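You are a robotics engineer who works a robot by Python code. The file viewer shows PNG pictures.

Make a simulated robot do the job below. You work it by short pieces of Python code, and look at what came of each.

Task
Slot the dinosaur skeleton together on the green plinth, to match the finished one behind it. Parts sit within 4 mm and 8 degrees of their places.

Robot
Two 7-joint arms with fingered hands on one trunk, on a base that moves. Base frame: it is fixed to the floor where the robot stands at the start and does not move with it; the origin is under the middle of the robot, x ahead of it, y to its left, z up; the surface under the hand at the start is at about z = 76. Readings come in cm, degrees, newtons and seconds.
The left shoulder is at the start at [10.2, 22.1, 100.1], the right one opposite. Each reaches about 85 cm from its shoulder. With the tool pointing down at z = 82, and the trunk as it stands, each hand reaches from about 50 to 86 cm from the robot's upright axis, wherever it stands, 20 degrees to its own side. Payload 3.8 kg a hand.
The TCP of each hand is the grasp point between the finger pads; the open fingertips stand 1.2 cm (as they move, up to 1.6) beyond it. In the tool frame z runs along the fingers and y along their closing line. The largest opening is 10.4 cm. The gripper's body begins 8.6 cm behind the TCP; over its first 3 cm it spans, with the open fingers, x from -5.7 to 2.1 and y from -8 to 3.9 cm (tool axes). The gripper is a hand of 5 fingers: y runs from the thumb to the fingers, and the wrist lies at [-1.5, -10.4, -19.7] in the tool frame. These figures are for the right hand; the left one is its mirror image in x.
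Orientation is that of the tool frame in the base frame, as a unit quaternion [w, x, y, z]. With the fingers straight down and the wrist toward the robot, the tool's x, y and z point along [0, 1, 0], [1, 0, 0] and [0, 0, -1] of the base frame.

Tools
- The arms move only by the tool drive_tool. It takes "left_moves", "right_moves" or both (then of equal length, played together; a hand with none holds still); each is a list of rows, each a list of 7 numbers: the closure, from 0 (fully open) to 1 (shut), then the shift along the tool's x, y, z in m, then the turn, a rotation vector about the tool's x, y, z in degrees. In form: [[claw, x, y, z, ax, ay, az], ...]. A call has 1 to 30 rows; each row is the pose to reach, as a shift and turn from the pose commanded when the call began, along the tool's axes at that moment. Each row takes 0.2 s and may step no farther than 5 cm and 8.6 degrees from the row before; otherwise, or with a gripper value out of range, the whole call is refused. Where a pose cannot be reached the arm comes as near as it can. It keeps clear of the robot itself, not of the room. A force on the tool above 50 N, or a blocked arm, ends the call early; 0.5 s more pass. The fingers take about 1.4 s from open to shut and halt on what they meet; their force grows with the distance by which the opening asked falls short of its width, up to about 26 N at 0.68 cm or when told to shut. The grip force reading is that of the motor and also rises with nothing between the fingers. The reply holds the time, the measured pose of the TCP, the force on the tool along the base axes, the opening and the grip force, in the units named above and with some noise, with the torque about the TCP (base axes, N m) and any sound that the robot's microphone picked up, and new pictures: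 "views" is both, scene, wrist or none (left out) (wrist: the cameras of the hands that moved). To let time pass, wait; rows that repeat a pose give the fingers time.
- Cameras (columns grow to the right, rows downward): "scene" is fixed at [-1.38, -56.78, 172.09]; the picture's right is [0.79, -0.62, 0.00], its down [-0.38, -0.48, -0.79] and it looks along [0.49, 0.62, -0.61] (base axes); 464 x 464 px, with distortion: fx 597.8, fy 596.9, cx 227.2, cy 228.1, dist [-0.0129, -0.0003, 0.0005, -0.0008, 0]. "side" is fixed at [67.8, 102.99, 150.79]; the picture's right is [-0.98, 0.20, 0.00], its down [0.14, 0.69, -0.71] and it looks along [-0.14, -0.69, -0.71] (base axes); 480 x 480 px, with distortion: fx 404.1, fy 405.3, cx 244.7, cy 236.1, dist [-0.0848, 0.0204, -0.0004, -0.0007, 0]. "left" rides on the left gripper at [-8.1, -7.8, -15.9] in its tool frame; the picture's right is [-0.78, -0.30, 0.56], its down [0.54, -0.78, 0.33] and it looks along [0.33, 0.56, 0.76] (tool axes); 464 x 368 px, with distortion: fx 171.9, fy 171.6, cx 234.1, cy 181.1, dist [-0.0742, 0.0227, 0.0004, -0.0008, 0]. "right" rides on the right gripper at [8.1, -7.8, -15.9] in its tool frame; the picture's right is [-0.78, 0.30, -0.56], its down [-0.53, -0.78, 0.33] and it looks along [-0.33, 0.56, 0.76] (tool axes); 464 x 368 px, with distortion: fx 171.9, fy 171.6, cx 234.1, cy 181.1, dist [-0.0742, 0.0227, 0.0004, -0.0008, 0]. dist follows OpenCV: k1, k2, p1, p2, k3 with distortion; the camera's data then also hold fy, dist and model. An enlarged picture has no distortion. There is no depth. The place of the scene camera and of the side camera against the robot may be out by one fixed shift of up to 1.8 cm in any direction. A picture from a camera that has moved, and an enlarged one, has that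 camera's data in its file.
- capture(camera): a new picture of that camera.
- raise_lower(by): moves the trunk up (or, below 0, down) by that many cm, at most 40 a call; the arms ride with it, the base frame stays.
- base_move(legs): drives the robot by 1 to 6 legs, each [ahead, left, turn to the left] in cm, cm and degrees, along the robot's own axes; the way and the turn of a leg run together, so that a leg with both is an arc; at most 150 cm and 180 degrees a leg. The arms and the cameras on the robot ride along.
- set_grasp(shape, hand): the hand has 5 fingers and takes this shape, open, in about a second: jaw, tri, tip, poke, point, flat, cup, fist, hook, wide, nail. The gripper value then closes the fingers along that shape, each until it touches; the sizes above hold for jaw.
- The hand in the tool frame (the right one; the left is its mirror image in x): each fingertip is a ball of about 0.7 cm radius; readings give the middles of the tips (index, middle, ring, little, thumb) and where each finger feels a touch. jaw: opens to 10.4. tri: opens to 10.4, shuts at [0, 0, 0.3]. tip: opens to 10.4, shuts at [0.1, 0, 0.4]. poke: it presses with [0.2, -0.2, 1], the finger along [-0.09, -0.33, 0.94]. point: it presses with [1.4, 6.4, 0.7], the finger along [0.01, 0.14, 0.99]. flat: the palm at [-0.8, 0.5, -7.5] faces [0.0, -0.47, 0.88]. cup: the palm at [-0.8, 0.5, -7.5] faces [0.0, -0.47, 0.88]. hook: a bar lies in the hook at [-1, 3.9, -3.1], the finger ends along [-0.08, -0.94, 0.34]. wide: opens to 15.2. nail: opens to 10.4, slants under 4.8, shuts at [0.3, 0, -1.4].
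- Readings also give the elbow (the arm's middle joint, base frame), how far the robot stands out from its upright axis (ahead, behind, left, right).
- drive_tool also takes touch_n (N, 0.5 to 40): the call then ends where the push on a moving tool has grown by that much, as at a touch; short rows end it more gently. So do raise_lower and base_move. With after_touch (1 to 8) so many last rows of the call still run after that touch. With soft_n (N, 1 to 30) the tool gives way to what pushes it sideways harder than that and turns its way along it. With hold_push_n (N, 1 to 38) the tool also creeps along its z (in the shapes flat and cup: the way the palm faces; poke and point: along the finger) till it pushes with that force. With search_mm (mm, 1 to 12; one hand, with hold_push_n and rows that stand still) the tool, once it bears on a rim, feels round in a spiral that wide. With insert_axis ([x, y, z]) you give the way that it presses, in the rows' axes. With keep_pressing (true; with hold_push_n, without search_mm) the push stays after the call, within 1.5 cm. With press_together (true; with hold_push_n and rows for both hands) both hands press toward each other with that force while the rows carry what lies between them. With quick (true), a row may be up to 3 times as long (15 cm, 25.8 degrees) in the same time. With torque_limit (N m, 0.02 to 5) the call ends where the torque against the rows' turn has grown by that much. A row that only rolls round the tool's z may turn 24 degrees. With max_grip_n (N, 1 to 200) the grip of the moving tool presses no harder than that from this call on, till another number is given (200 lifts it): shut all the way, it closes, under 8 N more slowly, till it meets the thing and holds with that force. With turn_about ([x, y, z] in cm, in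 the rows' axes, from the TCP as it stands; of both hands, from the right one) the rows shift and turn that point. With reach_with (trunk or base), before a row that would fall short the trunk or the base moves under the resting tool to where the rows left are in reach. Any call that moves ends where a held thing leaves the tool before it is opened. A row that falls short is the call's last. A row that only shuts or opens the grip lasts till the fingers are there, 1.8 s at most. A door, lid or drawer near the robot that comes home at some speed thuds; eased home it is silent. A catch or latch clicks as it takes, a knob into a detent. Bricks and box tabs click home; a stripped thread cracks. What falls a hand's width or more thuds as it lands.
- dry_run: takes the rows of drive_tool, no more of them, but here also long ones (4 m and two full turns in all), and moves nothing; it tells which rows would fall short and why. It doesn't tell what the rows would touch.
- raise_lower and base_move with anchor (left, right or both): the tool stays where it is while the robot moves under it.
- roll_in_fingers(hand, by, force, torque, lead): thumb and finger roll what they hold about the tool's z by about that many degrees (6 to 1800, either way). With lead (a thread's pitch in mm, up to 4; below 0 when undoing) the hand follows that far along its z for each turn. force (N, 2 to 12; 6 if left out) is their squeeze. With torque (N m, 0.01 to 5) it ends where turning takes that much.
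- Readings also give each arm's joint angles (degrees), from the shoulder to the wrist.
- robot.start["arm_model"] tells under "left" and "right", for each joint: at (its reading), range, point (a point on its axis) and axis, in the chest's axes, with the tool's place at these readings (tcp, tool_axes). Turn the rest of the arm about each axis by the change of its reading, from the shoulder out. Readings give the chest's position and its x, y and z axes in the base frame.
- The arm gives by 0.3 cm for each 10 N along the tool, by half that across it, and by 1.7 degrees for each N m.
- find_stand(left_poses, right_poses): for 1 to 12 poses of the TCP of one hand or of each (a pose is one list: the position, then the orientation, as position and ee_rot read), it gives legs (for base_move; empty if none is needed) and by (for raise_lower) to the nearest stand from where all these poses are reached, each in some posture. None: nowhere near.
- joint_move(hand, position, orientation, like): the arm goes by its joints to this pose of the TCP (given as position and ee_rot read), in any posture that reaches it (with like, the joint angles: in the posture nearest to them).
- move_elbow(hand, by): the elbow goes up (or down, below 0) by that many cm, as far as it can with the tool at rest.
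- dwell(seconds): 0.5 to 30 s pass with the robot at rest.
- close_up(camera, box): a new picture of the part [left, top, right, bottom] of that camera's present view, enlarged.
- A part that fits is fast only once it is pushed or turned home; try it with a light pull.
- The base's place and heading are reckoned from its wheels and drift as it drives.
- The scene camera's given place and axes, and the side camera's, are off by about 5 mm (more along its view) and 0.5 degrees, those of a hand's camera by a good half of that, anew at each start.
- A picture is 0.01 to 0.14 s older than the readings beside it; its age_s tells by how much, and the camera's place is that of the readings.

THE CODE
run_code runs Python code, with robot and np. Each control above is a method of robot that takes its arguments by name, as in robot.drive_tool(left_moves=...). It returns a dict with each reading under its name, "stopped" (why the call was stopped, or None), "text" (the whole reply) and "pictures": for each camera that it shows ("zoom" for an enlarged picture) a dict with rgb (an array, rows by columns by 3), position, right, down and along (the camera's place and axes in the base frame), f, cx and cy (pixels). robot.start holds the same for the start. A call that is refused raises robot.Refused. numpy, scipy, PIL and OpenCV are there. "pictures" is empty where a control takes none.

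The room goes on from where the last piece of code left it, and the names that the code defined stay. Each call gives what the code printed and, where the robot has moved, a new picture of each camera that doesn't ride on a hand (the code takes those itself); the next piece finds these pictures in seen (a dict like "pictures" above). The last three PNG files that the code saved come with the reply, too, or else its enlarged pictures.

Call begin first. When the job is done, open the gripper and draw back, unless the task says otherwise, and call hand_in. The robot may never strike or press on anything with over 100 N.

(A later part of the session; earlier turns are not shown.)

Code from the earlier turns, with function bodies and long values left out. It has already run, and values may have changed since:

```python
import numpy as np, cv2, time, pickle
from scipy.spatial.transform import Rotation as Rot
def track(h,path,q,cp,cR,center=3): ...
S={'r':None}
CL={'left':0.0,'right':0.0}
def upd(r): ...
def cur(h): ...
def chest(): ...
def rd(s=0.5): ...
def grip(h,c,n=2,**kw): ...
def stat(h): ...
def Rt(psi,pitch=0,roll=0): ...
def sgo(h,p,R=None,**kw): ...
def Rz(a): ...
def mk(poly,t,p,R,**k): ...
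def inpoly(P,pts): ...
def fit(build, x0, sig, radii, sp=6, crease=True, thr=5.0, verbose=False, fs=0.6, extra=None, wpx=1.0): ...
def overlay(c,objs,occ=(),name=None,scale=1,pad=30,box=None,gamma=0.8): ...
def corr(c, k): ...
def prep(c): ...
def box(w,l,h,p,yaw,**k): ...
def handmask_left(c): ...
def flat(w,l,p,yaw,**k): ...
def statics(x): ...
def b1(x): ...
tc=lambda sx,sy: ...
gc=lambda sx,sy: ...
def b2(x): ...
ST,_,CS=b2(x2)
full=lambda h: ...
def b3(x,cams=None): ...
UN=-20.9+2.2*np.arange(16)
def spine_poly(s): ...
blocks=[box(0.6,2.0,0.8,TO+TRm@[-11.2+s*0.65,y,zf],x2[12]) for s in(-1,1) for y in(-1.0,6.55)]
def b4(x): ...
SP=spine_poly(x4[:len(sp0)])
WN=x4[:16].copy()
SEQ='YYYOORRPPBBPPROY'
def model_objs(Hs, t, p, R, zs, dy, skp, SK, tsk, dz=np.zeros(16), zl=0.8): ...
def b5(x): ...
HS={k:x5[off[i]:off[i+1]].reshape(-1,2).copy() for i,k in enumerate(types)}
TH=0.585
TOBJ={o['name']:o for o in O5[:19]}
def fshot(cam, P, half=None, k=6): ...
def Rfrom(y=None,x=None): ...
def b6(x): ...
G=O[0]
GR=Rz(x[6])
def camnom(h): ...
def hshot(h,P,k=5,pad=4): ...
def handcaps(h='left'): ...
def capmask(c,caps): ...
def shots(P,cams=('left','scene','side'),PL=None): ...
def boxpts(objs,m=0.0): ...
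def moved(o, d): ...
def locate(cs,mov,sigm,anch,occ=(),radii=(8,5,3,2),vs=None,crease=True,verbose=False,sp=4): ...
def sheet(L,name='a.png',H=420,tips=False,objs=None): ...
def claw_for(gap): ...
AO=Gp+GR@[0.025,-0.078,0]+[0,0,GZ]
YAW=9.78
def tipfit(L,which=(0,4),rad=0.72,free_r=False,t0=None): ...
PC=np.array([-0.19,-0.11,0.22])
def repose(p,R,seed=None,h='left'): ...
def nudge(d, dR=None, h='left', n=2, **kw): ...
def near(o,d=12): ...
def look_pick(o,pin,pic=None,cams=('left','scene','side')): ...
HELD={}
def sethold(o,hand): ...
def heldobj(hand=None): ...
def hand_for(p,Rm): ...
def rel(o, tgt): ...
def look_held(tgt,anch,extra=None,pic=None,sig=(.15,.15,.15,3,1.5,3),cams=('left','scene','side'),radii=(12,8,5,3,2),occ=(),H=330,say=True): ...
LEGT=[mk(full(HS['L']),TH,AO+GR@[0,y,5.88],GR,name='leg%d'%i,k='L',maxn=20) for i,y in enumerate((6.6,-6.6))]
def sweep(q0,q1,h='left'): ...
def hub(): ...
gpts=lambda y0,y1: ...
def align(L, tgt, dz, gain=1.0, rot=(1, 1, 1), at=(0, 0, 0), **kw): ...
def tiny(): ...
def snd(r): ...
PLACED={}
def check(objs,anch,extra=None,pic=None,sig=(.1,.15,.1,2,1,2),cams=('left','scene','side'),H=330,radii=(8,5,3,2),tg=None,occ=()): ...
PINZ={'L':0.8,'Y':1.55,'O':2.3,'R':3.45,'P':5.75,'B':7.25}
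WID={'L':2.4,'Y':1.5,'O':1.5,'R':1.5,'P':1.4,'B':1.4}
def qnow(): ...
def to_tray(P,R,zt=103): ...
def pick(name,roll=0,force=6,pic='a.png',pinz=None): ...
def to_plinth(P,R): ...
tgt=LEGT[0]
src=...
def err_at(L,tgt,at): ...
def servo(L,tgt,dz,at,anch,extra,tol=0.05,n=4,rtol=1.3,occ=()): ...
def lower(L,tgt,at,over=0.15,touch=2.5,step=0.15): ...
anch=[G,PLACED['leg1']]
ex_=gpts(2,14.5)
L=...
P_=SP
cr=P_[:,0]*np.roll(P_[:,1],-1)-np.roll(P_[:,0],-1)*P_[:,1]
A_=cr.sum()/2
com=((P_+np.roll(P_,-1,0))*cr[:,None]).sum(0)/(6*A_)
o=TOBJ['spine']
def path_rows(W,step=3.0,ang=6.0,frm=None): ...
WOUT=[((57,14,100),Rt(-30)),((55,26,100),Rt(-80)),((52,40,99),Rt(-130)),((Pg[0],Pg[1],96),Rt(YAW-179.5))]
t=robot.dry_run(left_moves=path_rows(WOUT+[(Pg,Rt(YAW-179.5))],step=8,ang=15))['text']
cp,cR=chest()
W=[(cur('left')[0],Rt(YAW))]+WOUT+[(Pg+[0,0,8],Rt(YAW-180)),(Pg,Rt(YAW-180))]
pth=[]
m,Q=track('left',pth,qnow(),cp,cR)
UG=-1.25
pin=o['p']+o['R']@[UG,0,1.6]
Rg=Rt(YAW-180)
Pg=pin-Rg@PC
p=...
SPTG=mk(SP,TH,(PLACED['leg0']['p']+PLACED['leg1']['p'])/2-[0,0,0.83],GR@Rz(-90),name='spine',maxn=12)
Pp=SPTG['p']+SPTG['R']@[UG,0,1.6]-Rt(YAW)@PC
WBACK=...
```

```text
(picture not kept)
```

```python
r=sgo('left',Pg+[0,0,3],Rg,step=1.0,touch_n=3); print(r['stopped'])
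def look_sp(pic=None):
    P=np.array([o['p']+o['R']@[u,0,w] for u in(-8,9) for w in(0,6)]); cs=shots(P)
    L=locate(cs,[o],[.02,.02,.01,.2,.02,.05],[],blocks); p,R=L['left']; e=pin-(p+R@PC)
    print(L['q'],'err',e@o['R'],'turn',np.degrees(Rot.from_matrix(Rg@R.T).as_rotvec())); L['err']=e; L['dR']=Rg@R.T
    if pic: sheet(L,pic,H=400)
    return L
L=look_sp(); e=L['err']; assert np.linalg.norm(e[:2])<0.5
nudge([e[0],e[1],0],L['dR'],n=1); r=nudge([0,0,e[2]],step=0.5,touch_n=3); print(r['stopped']); stat('left')
L=look_sp('a.png')
```

```text
None
left:[(351, 425), (0, 0)] scene:[(343, 389), (0, 0)] side:[(242, 265), (0, 0)] err [ 0.08  -0.11  -2.999] turn [-0.061  0.008  0.037]
None
left [48.9, 54.34, 78.34] [0.0, 0.765, -0.644, 0.0] q [  36.   79.  -67.   76.  104.  -89. -158.] elb [33.04, 59.65, 116.97] F [0.1, 0.7, -0.7] gap 2.49 0.1 chest [5.65, 16.5, 123.37]
left:[(409, 472), (0, 0)] scene:[(313, 352), (0, 0)] side:[(212, 244), (0, 0)] err [-0.05  -0.049  0.007] turn [-0.076  0.075 -0.027]
at 360 s; pictures: scene, side, a.png
```

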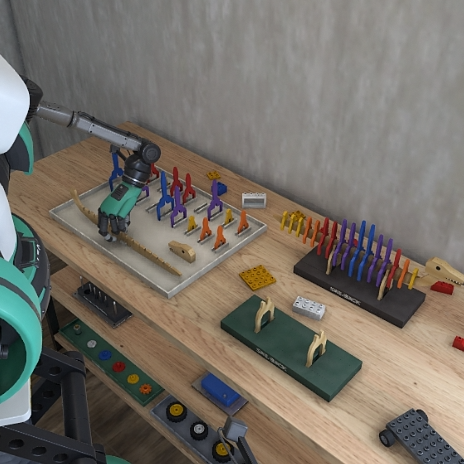

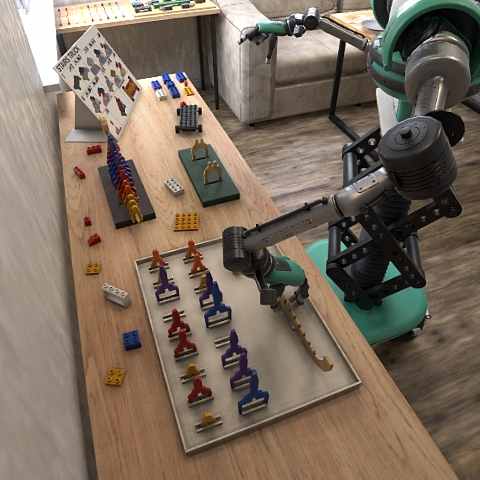

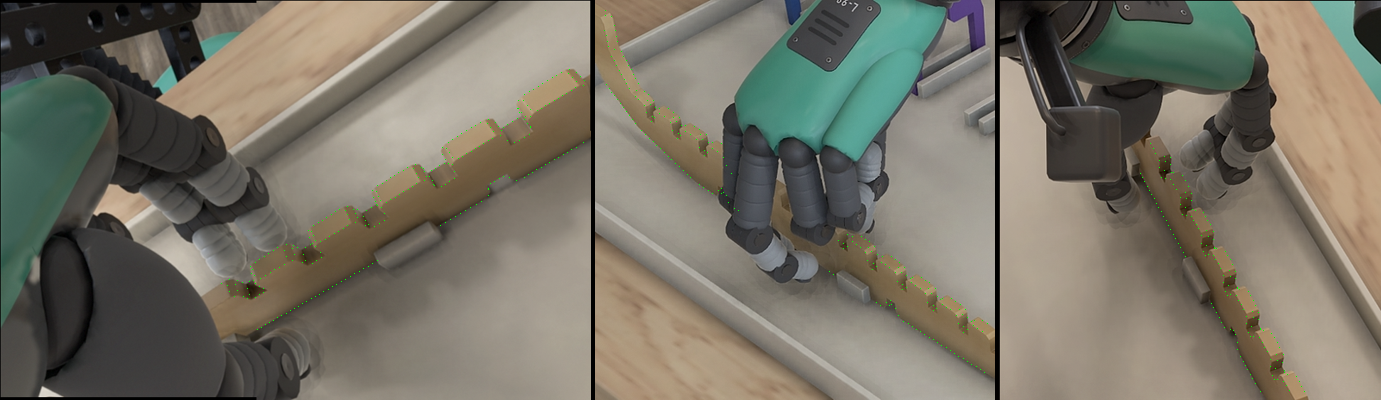

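```python
r=grip('left',1.0,n=4,max_grip_n=12); print(r['left_finger_gap'],r['left_finger_force'],r['left_fingertips'],r.get('left_touch'),r['left_mean force'])
sethold(dict(o,piv=(UG,0,1.6),maxn=12),L['left']); SPT0=o
r=nudge([0,0,2.0],step=0.3,touch_n=6); print(r['stopped']); r=rd(1); print(r['left_mean force'],r['left_finger_gap'],r.get('left_touch'))
def look_spine(tgt,anch,pic=None,occ=(),us=(-12,14),radii=(14,9,5,3,2),H=400):
    oo=heldobj(); P=np.array([oo['p']+oo['R']@[u,s,w] for u in us for w in(-3,4.5) for s in(-2,2)]); PL=np.array([oo['p']+oo['R']@[u,s,w] for u in(-7,12) for w in(-4,4) for s in(-2,2)])
    cs=shots(P,PL=PL); L=locate(cs,[heldobj()],(.15,.15,.15,4,1.5,2),anch,occ,radii=radii); o2=L['objs'][0]; sethold(o2,L['left']); L['e']=rel(o2,tgt)
    print(' spine',L['q'],'e',L['e'],'gap',S['r']['left_finger_gap'])
    if pic: sheet(L,pic,H=H)
    return L
L=look_spine(SPT0,ST[2:3]+[TOBJ['skullT']],'a.png')
```

```text
0.09 12.4 [[-0.91, 0.69, 0.41], [0.9, 0.81, 0.41], [2.44, -0.71, -6.27], [3.6, -0.69, -6.76], [0.04, -0.71, 0.33]] [[-0.84, 0.29, 0.43], [0.88, 0.34, 0.4], None, None, [0.0, -0.24, 0.24]] [-0.19, -0.1, 0.35]
None
[-0.12, -0.12, -0.46] 0.08 [[-0.9, 0.31, 0.43], [0.9, 0.32, 0.4], None, None, [-0.04, -0.4, 0.33]]
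 spine left:[(347, 594), (1, 21)] scene:[(308, 343), (30, 30)] side:[(296, 342), (8, 16)] e [ 0.038 -0.056  2.075 -2.541 -0.027  1.117] gap 0.08
at 371 s; pictures: scene, side, a.png
```

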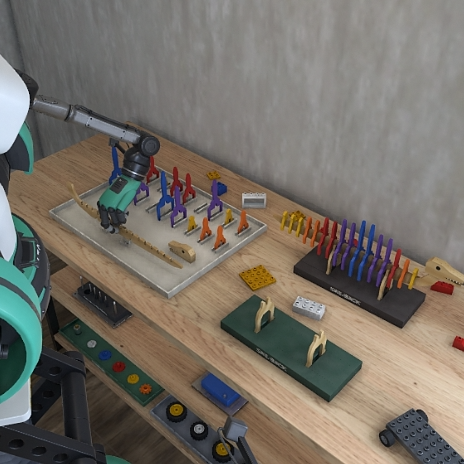

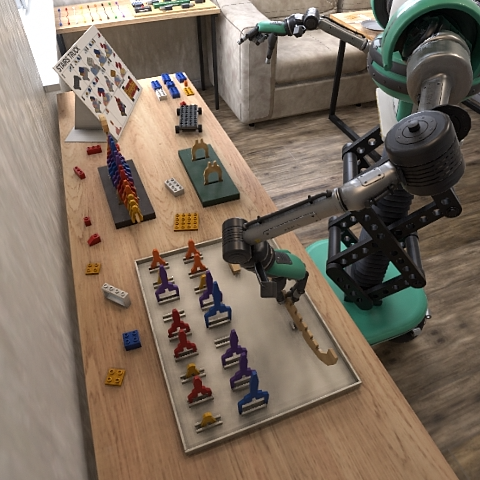

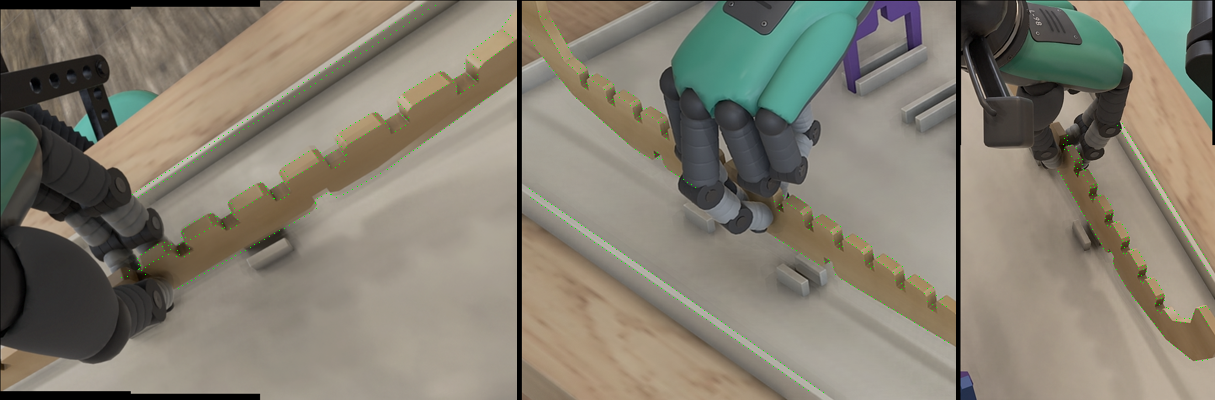

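```python
del TOBJ['spine']
p,R=cur('left'); sgo('left',[p[0],p[1],86],Rg,step=1.5)
for p,R in WBACK[:-1]:
    r=sgo('left',p,R,step=2.0,ang=4); assert not r['stopped']; print(np.round(qnow()),r['left_finger_gap'],r.get('left_touch'))
tgt=SPTG; anch=[G,PLACED['leg0'],PLACED['leg1']]
p,R=hand_for(tgt['p']+[0,0,5.5],tgt['R']); print(p); sgo('left',p,Rt(YAW),step=1.5); stat('left')
L=look_spine(tgt,anch,'a.png',H=450)
```

```text
[  45.   99.  -54.   95.  114. -109. -150.] 0.18 [[-0.94, 0.28, 0.37], [1.0, 0.31, 0.27], None, None, [0.01, -0.32, 0.24]]
[  47.   94.  -50.  100.  128.  -91. -103.] 0.18 [[-0.9, 0.34, 0.3], [1.02, 0.34, 0.35], None, None, [-0.04, -0.3, 0.29]]
[ 47.  89. -47. 117. 110. -56. -38.] 0.08 [[-0.81, 0.28, 0.42], [0.85, 0.25, 0.37], None, None, [0.03, -0.31, 0.32]]
[ 56.  58. -54. 124.  48. -79.  50.] 0.0 [[-1.03, 0.32, 0.41], [0.94, 0.19, 0.41], None, None, [-0.05, -0.34, 0.28]]
[  63.   23.  -64.   98.   24. -106.   86.] 0.0 [[-0.81, 0.26, 0.43], [0.87, 0.35, 0.38], None, None, [-0.03, -0.33, 0.27]]
[59.001  3.119 90.407]
left [58.99, 3.19, 90.41] [0.001, 0.645, 0.765, 0.0] q [ 58.  23. -68.  95.  20. -99.  88.] elb [42.6, 35.34, 107.29] F [1.1, -0.2, -1.0] gap 0.0 12.0 chest [5.77, 16.48, 122.61]
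 spine left:[(486, 590), (262, 308)] scene:[(503, 545), (460, 484)] side:[(207, 231), (285, 302)] e [-0.061 -0.002  5.278 -2.634 -0.135  0.379] gap 0.0
at 395 s; pictures: scene, side, a.png
```

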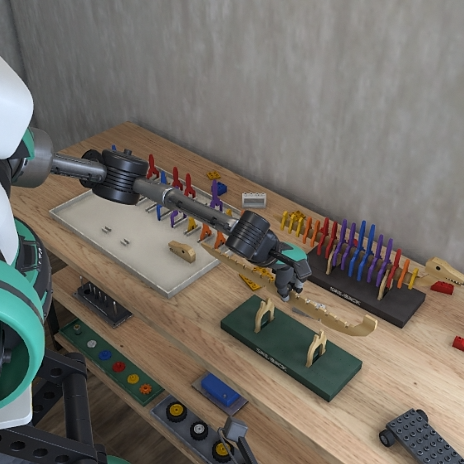

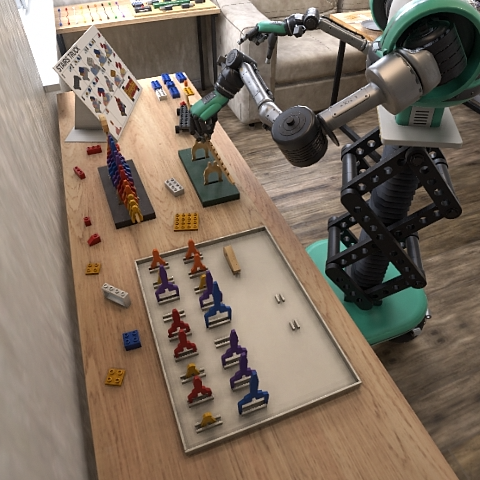

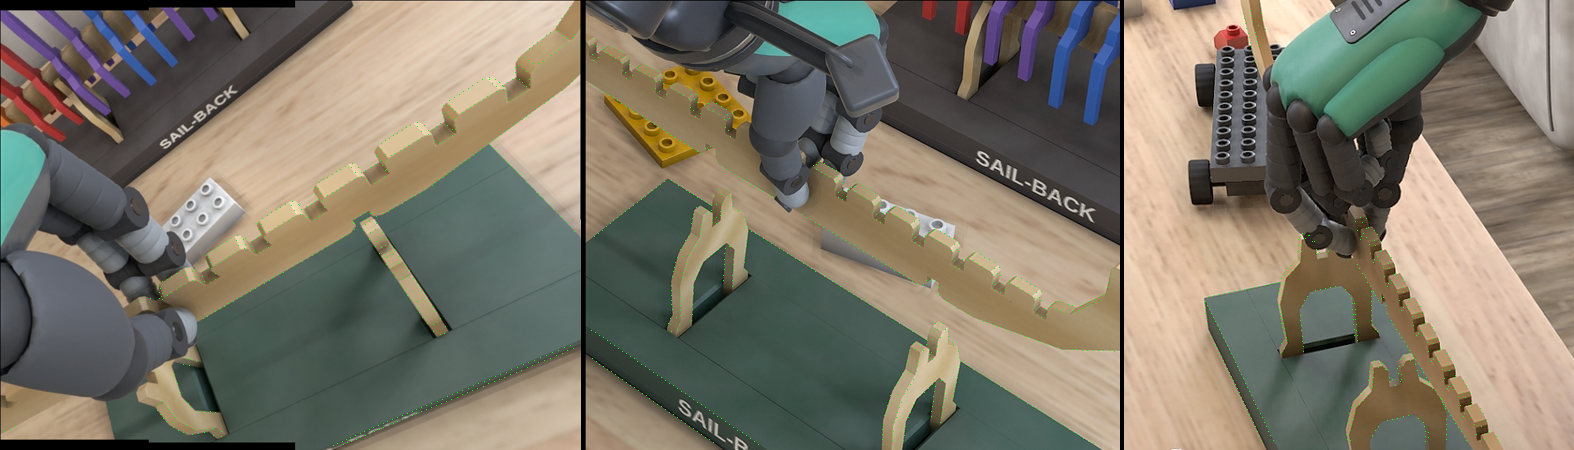

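```python
align(L,tgt,2.7,gain=1.0,rot=(1,1,0.7),step=0.7); L=look_spine(tgt,anch)
for i in range(3):
    e0,e1=err_at(L,tgt,(-6.6,0,0)),err_at(L,tgt,(6.6,0,0)); print(e0,e1)
    if max(np.abs(e0[:2]).max(),np.abs(e1[:2]).max())<0.08: break
    align(L,tgt,2.6,gain=0.7); L=look_spine(tgt,anch)
sheet(L,H=330)
```

```text
spine left:[(369, 586), (123, 239)] scene:[(371, 407), (467, 496)] side:[(235, 251), (306, 323)] e [-0.035  0.084  2.58  -0.745  0.524  1.338] gap 0.0
[-0.033 -0.07   2.641] [-0.037  0.238  2.519]
 spine left:[(456, 589), (202, 256)] scene:[(357, 403), (471, 492)] side:[(203, 222), (295, 310)] e [-0.01  -0.094  2.595 -0.894 -0.718 -1.499] gap 0.0
[-0.007  0.078  2.511] [-0.013 -0.266  2.679]
 spine left:[(428, 592), (172, 242)] scene:[(347, 383), (467, 496)] side:[(214, 233), (299, 315)] e [-0.008 -0.014  2.611 -0.169 -0.042 -0.531] gap 0.0
[-0.008  0.048  2.606] [-0.008 -0.075  2.616]
at 410 s; pictures: scene, side, a.png
```

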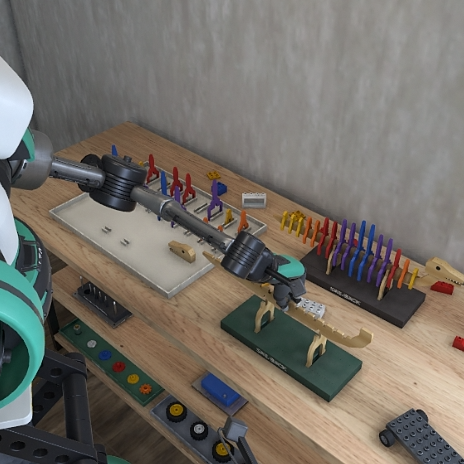

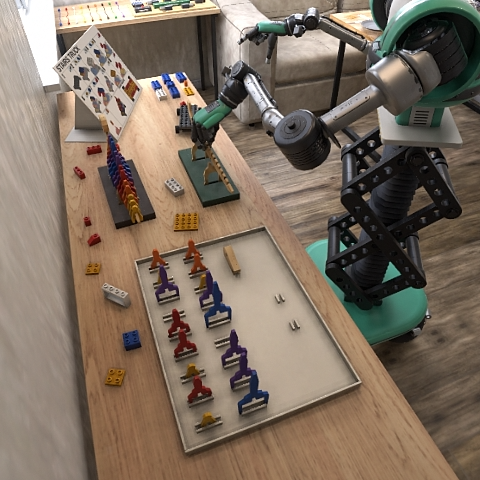

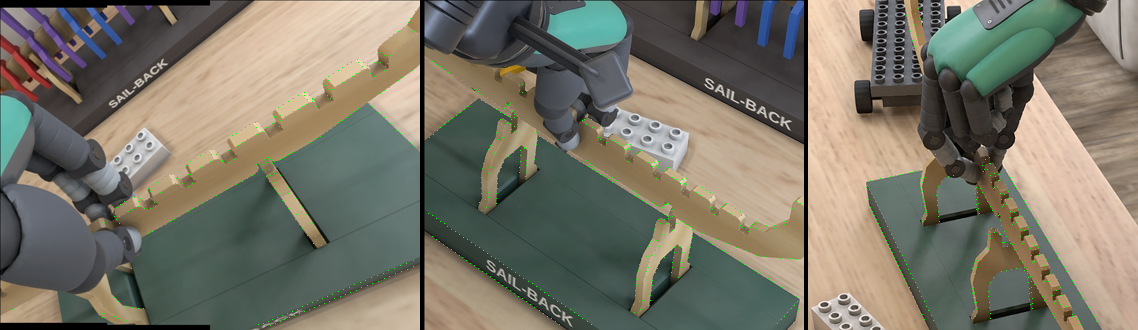

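```python
r=nudge([0,0,-1.6],step=0.15,touch_n=2.5); print(r['stopped'],rd(1)['left_mean force'])
L=look_spine(tgt,anch); e0,e1=err_at(L,tgt,(-6.6,0,0)),err_at(L,tgt,(6.6,0,0)); print(e0,e1)
if not r['stopped'] and abs(e0[0])<0.2:
    r=lower(L,tgt,(0,0,0),over=0.15,touch=3,step=0.12)
    L=look_spine(tgt,anch); print(err_at(L,tgt,(-6.6,0,0)),err_at(L,tgt,(6.6,0,0)))
sheet(L,H=330)
```

```text
None [0.38, 0.07, -0.38]
 spine left:[(462, 589), (140, 216)] scene:[(329, 358), (281, 434)] side:[(204, 220), (197, 291)] e [ 0.004  0.04   1.03   0.534 -0.643 -1.247] gap 0.0
[0.006 0.184 0.957] [ 0.002 -0.104  1.104]
 lower -1.18 went -1.06 None [0.09, -0.03, 0.84] []
 spine left:[(451, 573), (141, 216)] scene:[(334, 354), (346, 428)] side:[(212, 227), (253, 289)] e [ 0.026  0.063 -0.024  1.368 -0.077 -0.055] gap 0.01
[ 0.026  0.069 -0.033] [ 0.026  0.056 -0.016]
at 428 s; pictures: scene, side, a.png
```

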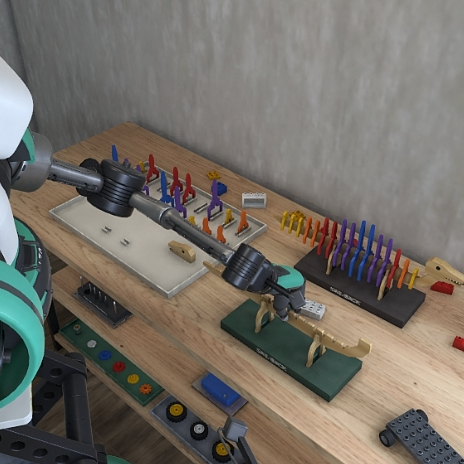

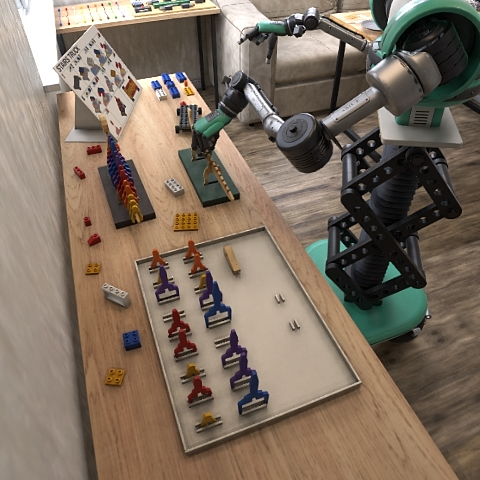

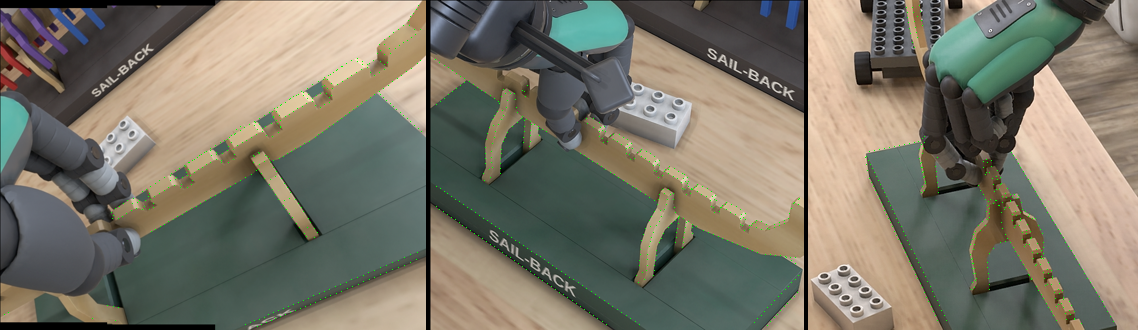

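```python
r=grip('left',0.75,n=4); print(r['left_finger_gap'],snd(r)); r=nudge([0,0,7],step=1.0)
objs=[SPTG,LEGT[0],LEGT[1]]
P=np.array([SPTG['p']+SPTG['R']@[u,s,w] for u in(-24,18) for w in(-7,7) for s in(-3,3)]); PL=np.array([SPTG['p']+SPTG['R']@[u,s,w] for u in(-7,16) for w in(-5,5) for s in(-3,3)])
cs=shots(P,PL=PL); L=locate(cs,objs,(.1,.1,.1,2,1,1),[G]); print(L['q'])
for a,b in zip(objs,L['objs']): print(a['name'],rel(b,a)); PLACED[a['name']]=b
sheet(L,H=450)
```

```text
2.39 []
left:[(687, 812), (89, 122)] scene:[(1026, 1109), (204, 223)] side:[(515, 555), (232, 234)]
spine [ 0.042  0.069 -0.014 -0.017 -0.04  -0.015]
leg0 [ 0.011 -0.032 -0.002 -0.092  0.094 -0.075]
leg1 [ 0.005 -0.042  0.002  0.055 -0.031 -0.197]
at 438 s; pictures: scene, side, a.png
```

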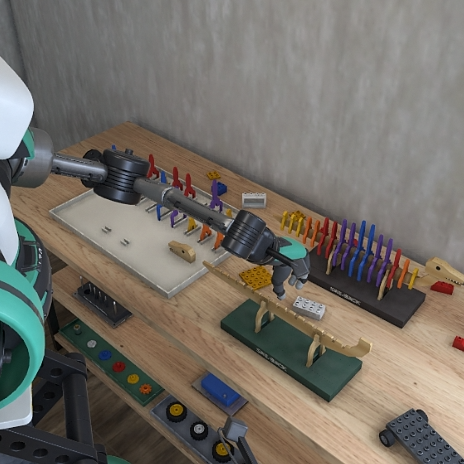

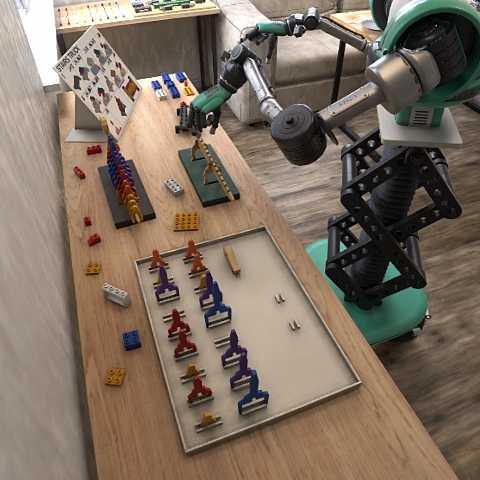

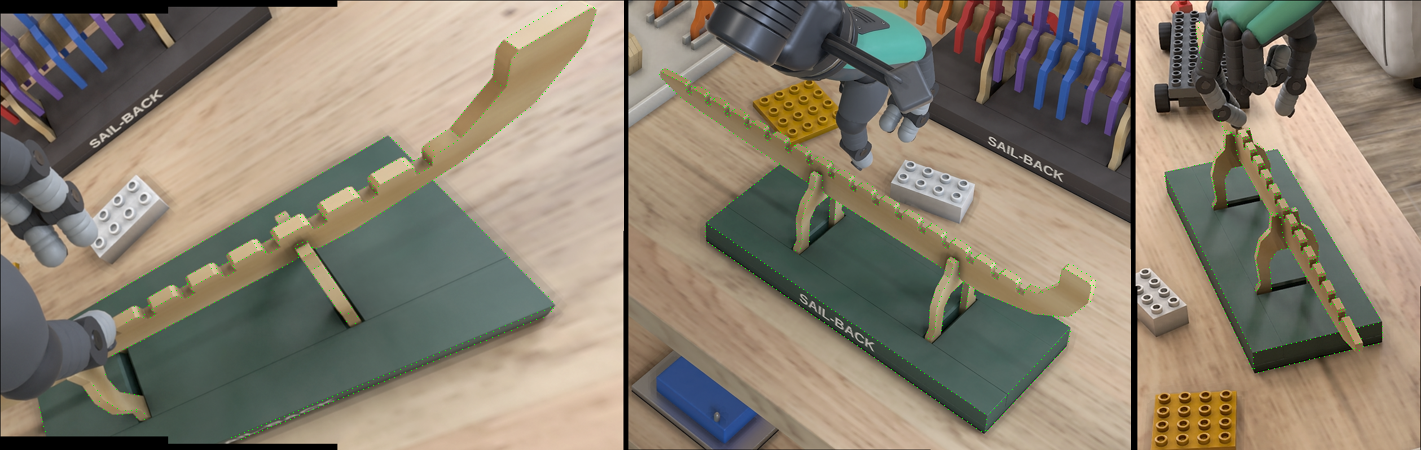

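```python
src=r'''
def rib_tgt(i,sp=None):
    sp=PLACED['spine'] if sp is None else sp; k=SEQ[i]
    return mk(full(HS[k]),TH,sp['p']+sp['R']@[UN[i],0,WN[i]],sp['R']@Rz(90),name='r%d'%i,k=k,maxn=14)
def look_rib(i,held=True,o=None,pic=None,H=300,radii=(12,8,5,3,2),sig=(.15,.15,.15,3,1.5,3)):
    t=rib_tgt(i); o0=heldobj() if held else (t if o is None else o); sp=PLACED['spine']
    P=np.vstack([boxpts([o0],0.4),[sp['p']+sp['R']@[UN[i]+a,s,w] for a in(-3.5,3.5) for s in(-2,2) for w in(-1,4)]])
    cs=shots(P); o0=heldobj() if held else o0
    oth=[v for n,v in PLACED.items() if n not in('spine',t['name']) and np.linalg.norm(v['p']-t['p'])<14]
    L=locate(cs,[o0,dict(sp,piv=(UN[i],0,2),maxn=12)],list(sig)+[.05,.04,.02,.7,.05,.15],[G]+oth,radii=radii)
    L['tgt']=t=rib_tgt(i,L['objs'][1]); o2=L['objs'][0]; L['e']=rel(o2,t); L['sp']=rel(L['objs'][1],SPTG)
    if held: sethold(o2,L['left'])
    per=L['inf']['per']; L['fr']=[(sum(a[3] for a in per if a[0]==c and a[1]==0),sum(a[2] for a in per if a[0]==c and a[1]==0)) for c in range(len(cs))]
    L['ratio']=sum(a for a,b in L['fr'])/max(1,sum(b for a,b in L['fr']))
    print('  r%d'%i,'%.2f'%L['ratio'],[a for a,b in L['fr']],'e',np.round(L['e'],2),'entry',np.round(err_at(L,t,(0,0,-1.0)),2))
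    if pic: sheet(L,pic,H=H)
    return L
def look2(i,**k):
    for n in range(3):
        L=look_rib(i,**k)
        if L['ratio']>0.72: return L
    sheet(L); raise RuntimeError('poor fit')
AT=(0,0,-1.0)
def approach(i):
    t=rib_tgt(i); foot=t['poly'][:,1].min(); dz=max(87.6-t['p'][2]-foot,3.2); R=Rt(YAW)
    p=t['p']+[0,0,dz]-R@HELD['p']
    to_plinth(p+GR@[0,3.5,1.0],R); sgo('left',p,R,step=1.0)
    L=look2(i); e=err_at(L,L['tgt'],AT); assert np.linalg.norm(e[:2])<0.8 and np.abs(L['e'][3:]).max()<10
    a=L['e'][3:]; align(L,L['tgt'],e[2],gain=0.6,rot=tuple(float(abs(v)>1.3) for v in a),at=AT,n=1)
    r=nudge([0,0,2.55-e[2]],step=0.6,touch_n=3); assert not r['stopped']
    for n in range(5):
        L=look2(i); e=err_at(L,L['tgt'],AT); a=L['e'][3:]
        if np.abs(e[:2]).max()<0.07 and np.abs(a).max()<2.6 and e[2]>2.15: return L
        assert np.linalg.norm(e[:2])<0.6
        align(L,L['tgt'],2.5,gain=0.6,rot=tuple(float(abs(v)>1.5) for v in a),at=AT)
    assert np.abs(e[:2]).max()<0.12 and np.abs(a).max()<4
    return L
def insert(i,L,pic='a.png'):
    e=err_at(L,L['tgt'],AT); d=-L['tgt']['R']@e
    nudge([d[0],d[1],0],n=1); r=nudge([0,0,d[2]+0.55],step=0.15,touch_n=2.5)
    L=look2(i); sp0=rel(PLACED['spine'],SPTG); print('  spine moved',np.round(L['sp']-sp0,2),'F',S['r']['left_mean force'],r['stopped'])
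    if r['stopped'] or abs(L['e'][2]-0.55)>0.25 or np.abs(L['sp']-sp0)[:3].max()>0.25: sheet(L,pic); raise RuntimeError('not engaged')
    r=nudge([0,0,-L['e'][2]+0.02],step=0.1,touch_n=2.5)
    return release(i,pic)
def release(i,pic='a.png'):
    k=SEQ[i]; r=grip('left',claw_for(WID[k]+1.2),n=3); s=snd(r)
    top=HS[k][:,1].max()-PINZ[k]; nudge([0,0,top+2.2],step=0.8,n=1)
    L=look2(i,held=False,sig=(.1,.1,.3,2,2,2)); PLACED['r%d'%i]=L['objs'][0]; sheet(L,pic,H=260)
    print('  PLACED',i,k,'in notch',np.round(L['e'],2),'spine',np.round(L['sp'],2),s); return L
'''
open('lib11.py','w').write(src); exec(src)
p,R=cur('left'); sgo('left',[p[0],p[1]+4,100],Rt(YAW))
upd(robot.set_grasp(shape='tip',hand='left')); CL['left']=0; grip('left',claw_for(2.7),n=3)
pick('f0')
L=approach(15); sheet(L,H=400)
```

```text
pick f0 left:[(74, 102), (132, 163)] scene:[(28, 53), (471, 559)] side:[(0, 0), (37, 47)] part d [ 0.008  0.002  0.001  0.062 -0.009  0.037] 
 tips [ 0.028  2.107  0.344 -0.063 -2.293  0.175] [57, 49] hand-read [ 0.094  0.005 -0.007] err [ 0.07  -0.046 -2.018]
pick f0 left:[(74, 91), (126, 153)] scene:[(28, 50), (468, 560)] side:[(0, 0), (19, 21)] part d [ 0.007  0.007  0.001 -0.086 -0.01  -0.067] 
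 tips [ 0.036  2.107  0.332 -0.067 -2.256  0.252] [42, 28] hand-read [-0.082  0.133 -0.022] err [-0.083 -0.085  0.019]
pick f0 left:[(68, 88), (130, 158)] scene:[(31, 50), (462, 560)] side:[(0, 0), (25, 26)] part d [ 0.008  0.002  0.001 -0.084 -0.006 -0.064] 
 tips [-0.013  2.043  0.29  -0.075 -2.26   0.232] [50, 31] hand-read [0.021 0.126 0.072] err [0.081 0.056 0.045]
 grip 0.53 6.2 [[-0.13, 0.54, 0.46], None, None, None, [0.03, -0.82, 0.3]]
 lifted gap 0.64 [ 46.  97. -62.  57. 115. -40. -14.]
 hub [ 65.  82. -48. 115.  60. -86.  61.]
  r15 0.92 [72, 60, 45] e [-0.31 -0.05  3.92 -0.3   3.76 -0.4 ] entry [-0.38 -0.06  3.93]
  r15 0.90 [55, 44, 47] e [ 0.11  0.    2.57 -0.25  0.45 -2.34] entry [ 0.1  -0.    2.57]
  r15 0.92 [72, 45, 43] e [-0.02  0.    2.53 -0.42  1.25  0.97] entry [-0.04 -0.01  2.53]
at 484 s; pictures: scene, side, a.png
```

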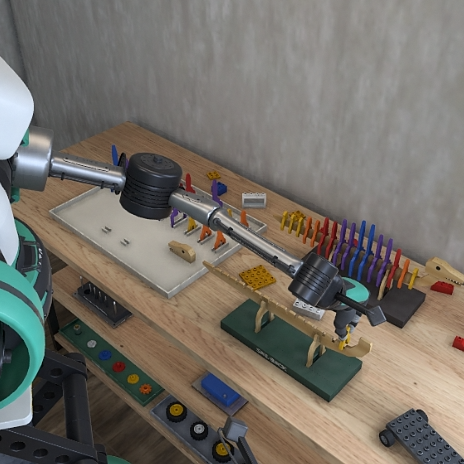

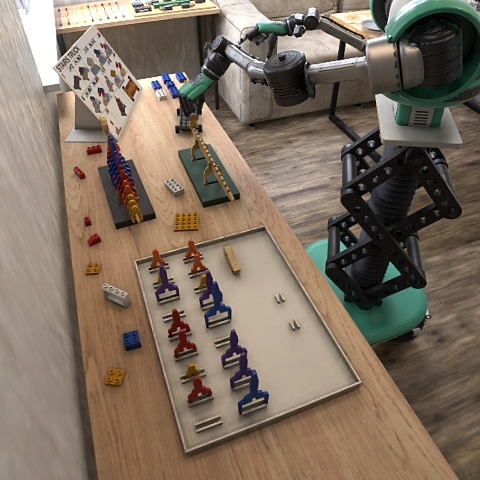

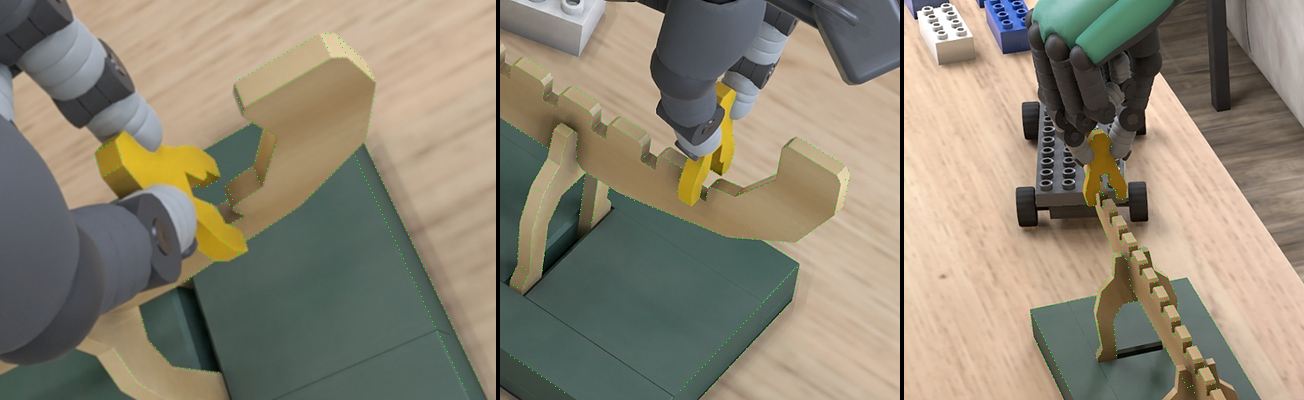

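```python
L=insert(15,L)
```

```text
r15 0.82 [43, 31, 33] e [-0.   -0.02  0.56 -0.53  0.71  0.55] entry [-0.02 -0.03  0.56]
  spine moved [ 0.   -0.   -0.   -0.03 -0.03  0.06] F [0.06, 0.18, 0.32] None
  r15 0.86 [65, 60, 46] e [ 0.01 -0.02  0.01 -0.19  0.09 -0.96] entry [ 0.01 -0.02  0.01]
  PLACED 15 Y in notch [ 0.01 -0.02  0.01 -0.19  0.09 -0.96] spine [ 0.04  0.06 -0.03 -0.04 -0.07  0.07] []
at 498 s; pictures: scene, side, a.png
```

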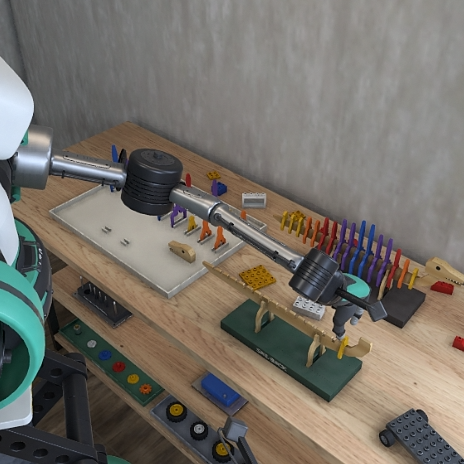

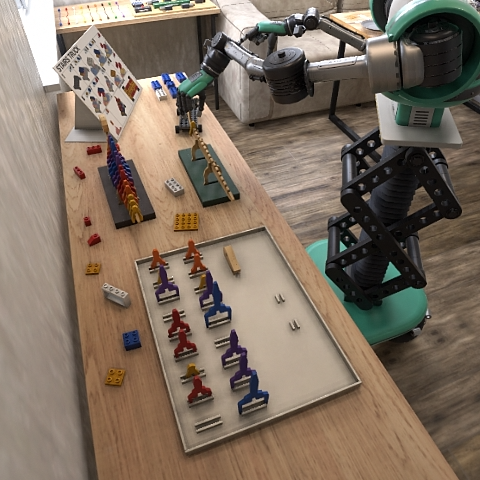

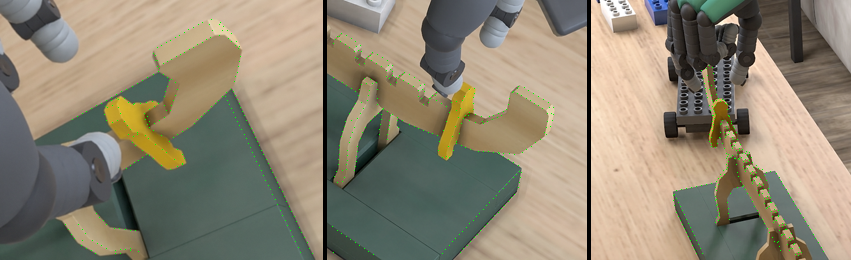

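```python
src=open('lib8.py').read()
a=src.index("    print('pick',o['name']"); b=src.index("    if pic: sheet(L,pic,H=330)")
src=src[:a]+"    print(' pick',o['name'],[i[1] for i in info],'part',np.round(L['x'][:2],2),'err',np.round(L['err']@o['R'],2))\n"+src[b:]
open('lib8.py','w').write(src); exec(src)
def do_rib(i,name,roll=0):
    assert TOBJ[name]['k']==SEQ[i]
    pick(name,roll=roll); L=approach(i); L=insert(i,L); pickle.dump((PLACED,TOBJ),open('state.pkl','wb')); return L
L=do_rib(14,'f8')
```

```text
pick f8 [78, 59] part [-0. -0.] err [-0.14 -0.12 -2.58]
 pick f8 [75, 43] part [-0. -0.] err [-0.04 -0.05  0.  ]
 grip 0.49 5.9 [[-0.04, 0.55, 0.38], None, None, None, [0.02, -0.82, 0.24]]
 lifted gap 0.52 [ 80.  72. -81.  92.  55. -64.  59.]
  r14 0.90 [126, 104, 78] e [-0.38 -0.07  4.8  -0.11  2.89  0.29] entry [-0.43 -0.07  4.8 ]
  r14 0.89 [108, 92, 74] e [ 0.1   0.06  2.58  0.2  -1.33 -0.98] entry [0.12 0.06 2.58]
  r14 0.90 [111, 93, 76] e [ 0.02 -0.03  2.53  0.21 -1.33 -1.03] entry [ 0.04 -0.03  2.53]
  r14 0.83 [90, 56, 53] e [-0.03 -0.02  0.42  0.39 -0.29 -0.86] entry [-0.02 -0.01  0.42]
  spine moved [ 0.   -0.02  0.   -0.03 -0.03 -0.18] F [0.19, -0.08, -0.12] None
  r14 0.86 [102, 103, 66] e [ 0.01 -0.    0.01 -0.02 -0.01 -0.1 ] entry [ 0.01 -0.    0.01]
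  PLACED 14 O in notch [ 0.01 -0.    0.01 -0.02 -0.01 -0.1 ] spine [ 0.04  0.07 -0.02 -0.07 -0.06 -0.04] []
at 546 s; pictures: scene, side, a.png
```

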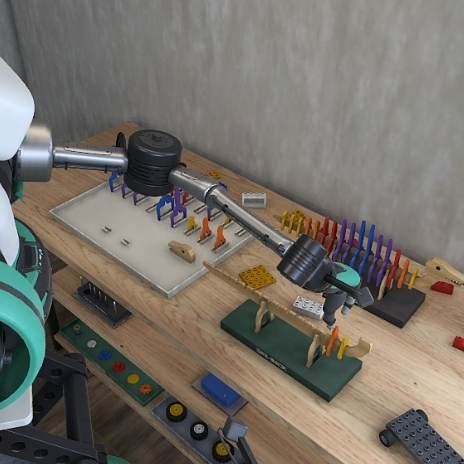

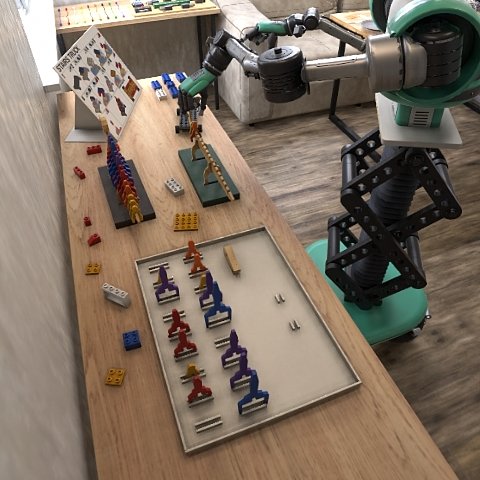

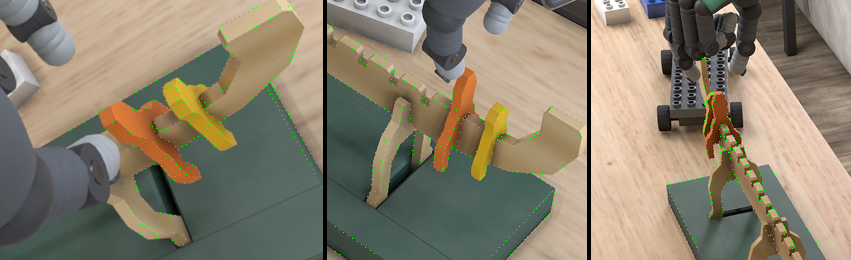

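```python
L=do_rib(13,'f1')
```

```text
pick f1 [73, 48] part [-0.  0.] err [-0.13 -0.15 -2.9 ]
 pick f1 [61, 39] part [-0.    0.01] err [ 0.    0.   -0.05]
 grip 0.92 5.9 [[-0.1, 0.67, 0.42], None, None, None, [0.0, -0.68, 0.31]]
 lifted gap 0.9 [ 77. 100. -80.  70.  94. -47.   2.]
 hub [ 69.  82. -51. 115.  60. -87.  61.]
  r13 0.90 [171, 171, 122] e [-0.05 -0.11  5.53 -0.13  1.09 -1.04] entry [-0.07 -0.12  5.53]
  r13 0.88 [165, 154, 112] e [-0.   -0.04  2.66 -0.12  1.08 -1.08] entry [-0.02 -0.05  2.66]
  r13 0.83 [123, 108, 84] e [-0.01  0.    0.55 -0.67  0.87 -0.75] entry [-0.03 -0.01  0.55]
  spine moved [ 0.   -0.    0.01 -0.06 -0.03 -0.05] F [0.16, 0.08, 0.02] None
  r13 0.87 [132, 147, 104] e [ 0.01 -0.   -0.    0.06 -0.1   0.14] entry [ 0.01 -0.   -0.  ]
  PLACED 13 R in notch [ 0.01 -0.   -0.    0.06 -0.1   0.14] spine [ 0.04  0.07 -0.01 -0.11 -0.05 -0.17] []
at 597 s; pictures: scene, side, a.png
```

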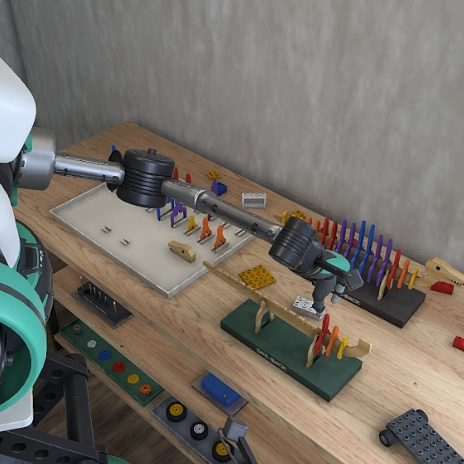

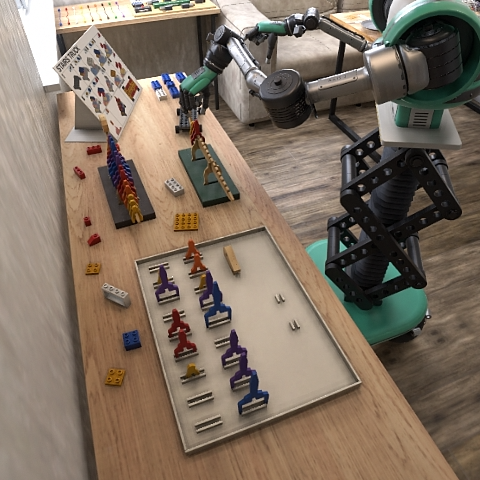

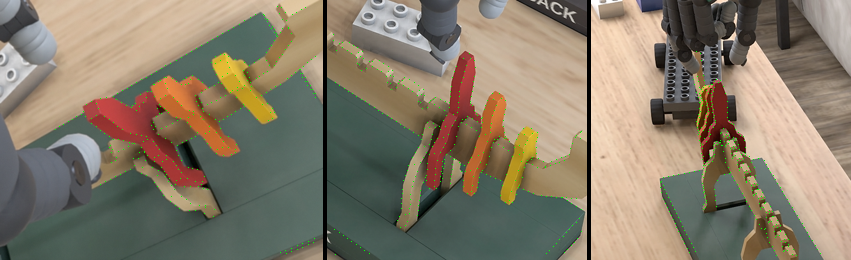

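```python
L=do_rib(12,'f6')
```

```text
pick f6 [72, 58] part [0. 0.] err [ 0.12 -0.04 -2.22]
 pick f6 [72, 59] part [0. 0.] err [ 0.    0.03 -0.06]
 grip 0.38 6.0 [[-0.1, 0.42, 0.48], None, None, None, [-0.03, -0.85, 0.29]]
Traceback (most recent call last):
  File "code62", line 1, in <module>
    L=do_rib(12,'f6')
  File "code60", line 8, in do_rib
    pick(name,roll=roll); L=approach(i); L=insert(i,L); pickle.dump((PLACED,TOBJ),open('state.pkl','wb')); return L
    ~~~~^^^^^^^^^^^^^^^^
AssertionError
at 617 s; pictures: scene, side, 985_zoom.png, 986_zoom.png, 987_zoom.png
```

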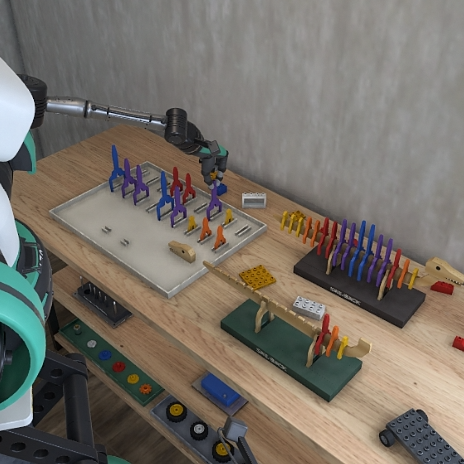

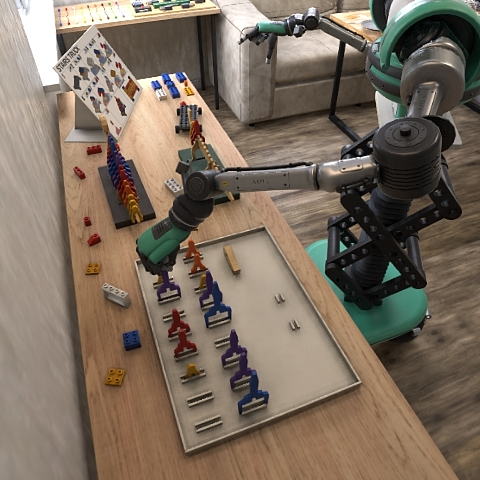

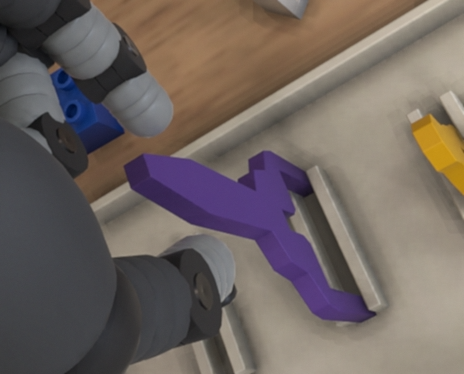

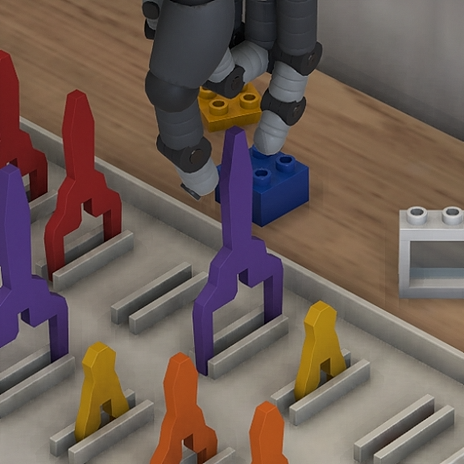

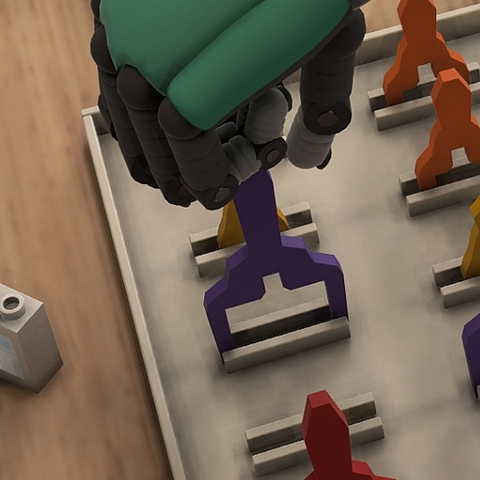

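```python
src=open('lib9.py').read()
src=src.replace("    assert r['left_finger_gap']>0.4\n","    t_=r.get('left_touch'); assert t_ and t_[0] and t_[4] and t_[0][1]-t_[4][1]>0.7\n")
open('lib9.py','w').write(src); exec(src)
name='f6'; o=TOBJ[name]; pz=PINZ['P']; L=look_pick(o,o['p']+[0,0,pz])
o2=dict(L['objs'][0],piv=(0,0,pz),maxn=30); sethold(o2,L['left'])
nudge([0,0,1.5],step=0.5,n=1); print(S['r'].get('left_touch')); p,_=cur('left'); sgo('left',[p[0],p[1],103.2],Rt(YAW),step=2.5); del TOBJ[name]; print(S['r'].get('left_touch'))
L=approach(12); L=insert(12,L)
```

```text
pick f6 [13, 53] part [-0.31  0.01] err [-0.32  0.06 -0.1 ]
[[-0.09, 0.24, 0.51], None, None, None, [-0.14, -0.83, 0.36]]
[[-0.03, 0.36, 0.44], None, None, None, [-0.09, -0.75, 0.39]]
  r12 0.92 [219, 261, 182] e [-0.19  0.11  6.11  0.45  3.61  0.47] entry [-0.25  0.11  6.11]
  r12 0.95 [199, 223, 180] e [-0.06 -0.12  2.51  0.33  1.53  0.21] entry [-0.08 -0.11  2.51]
  r12 0.92 [196, 215, 176] e [0.06 0.01 2.47 0.3  0.84 0.22] entry [0.04 0.01 2.47]
  r12 0.92 [170, 178, 167] e [-0.    0.02  0.56 -0.27  0.27 -0.4 ] entry [-0.    0.01  0.56]
  spine moved [-0.    0.    0.    0.09 -0.01 -0.06] F [0.07, -0.22, 0.15] None
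  r12 0.93 [160, 198, 176] e [-0.01  0.02 -0.01  0.02  0.09 -0.17] entry [-0.01  0.02 -0.01]
  PLACED 12 P in notch [-0.01  0.02 -0.01  0.02  0.09 -0.17] spine [ 0.04  0.07 -0.01  0.06 -0.05 -0.09] []
at 651 s; pictures: scene, side, a.png
```

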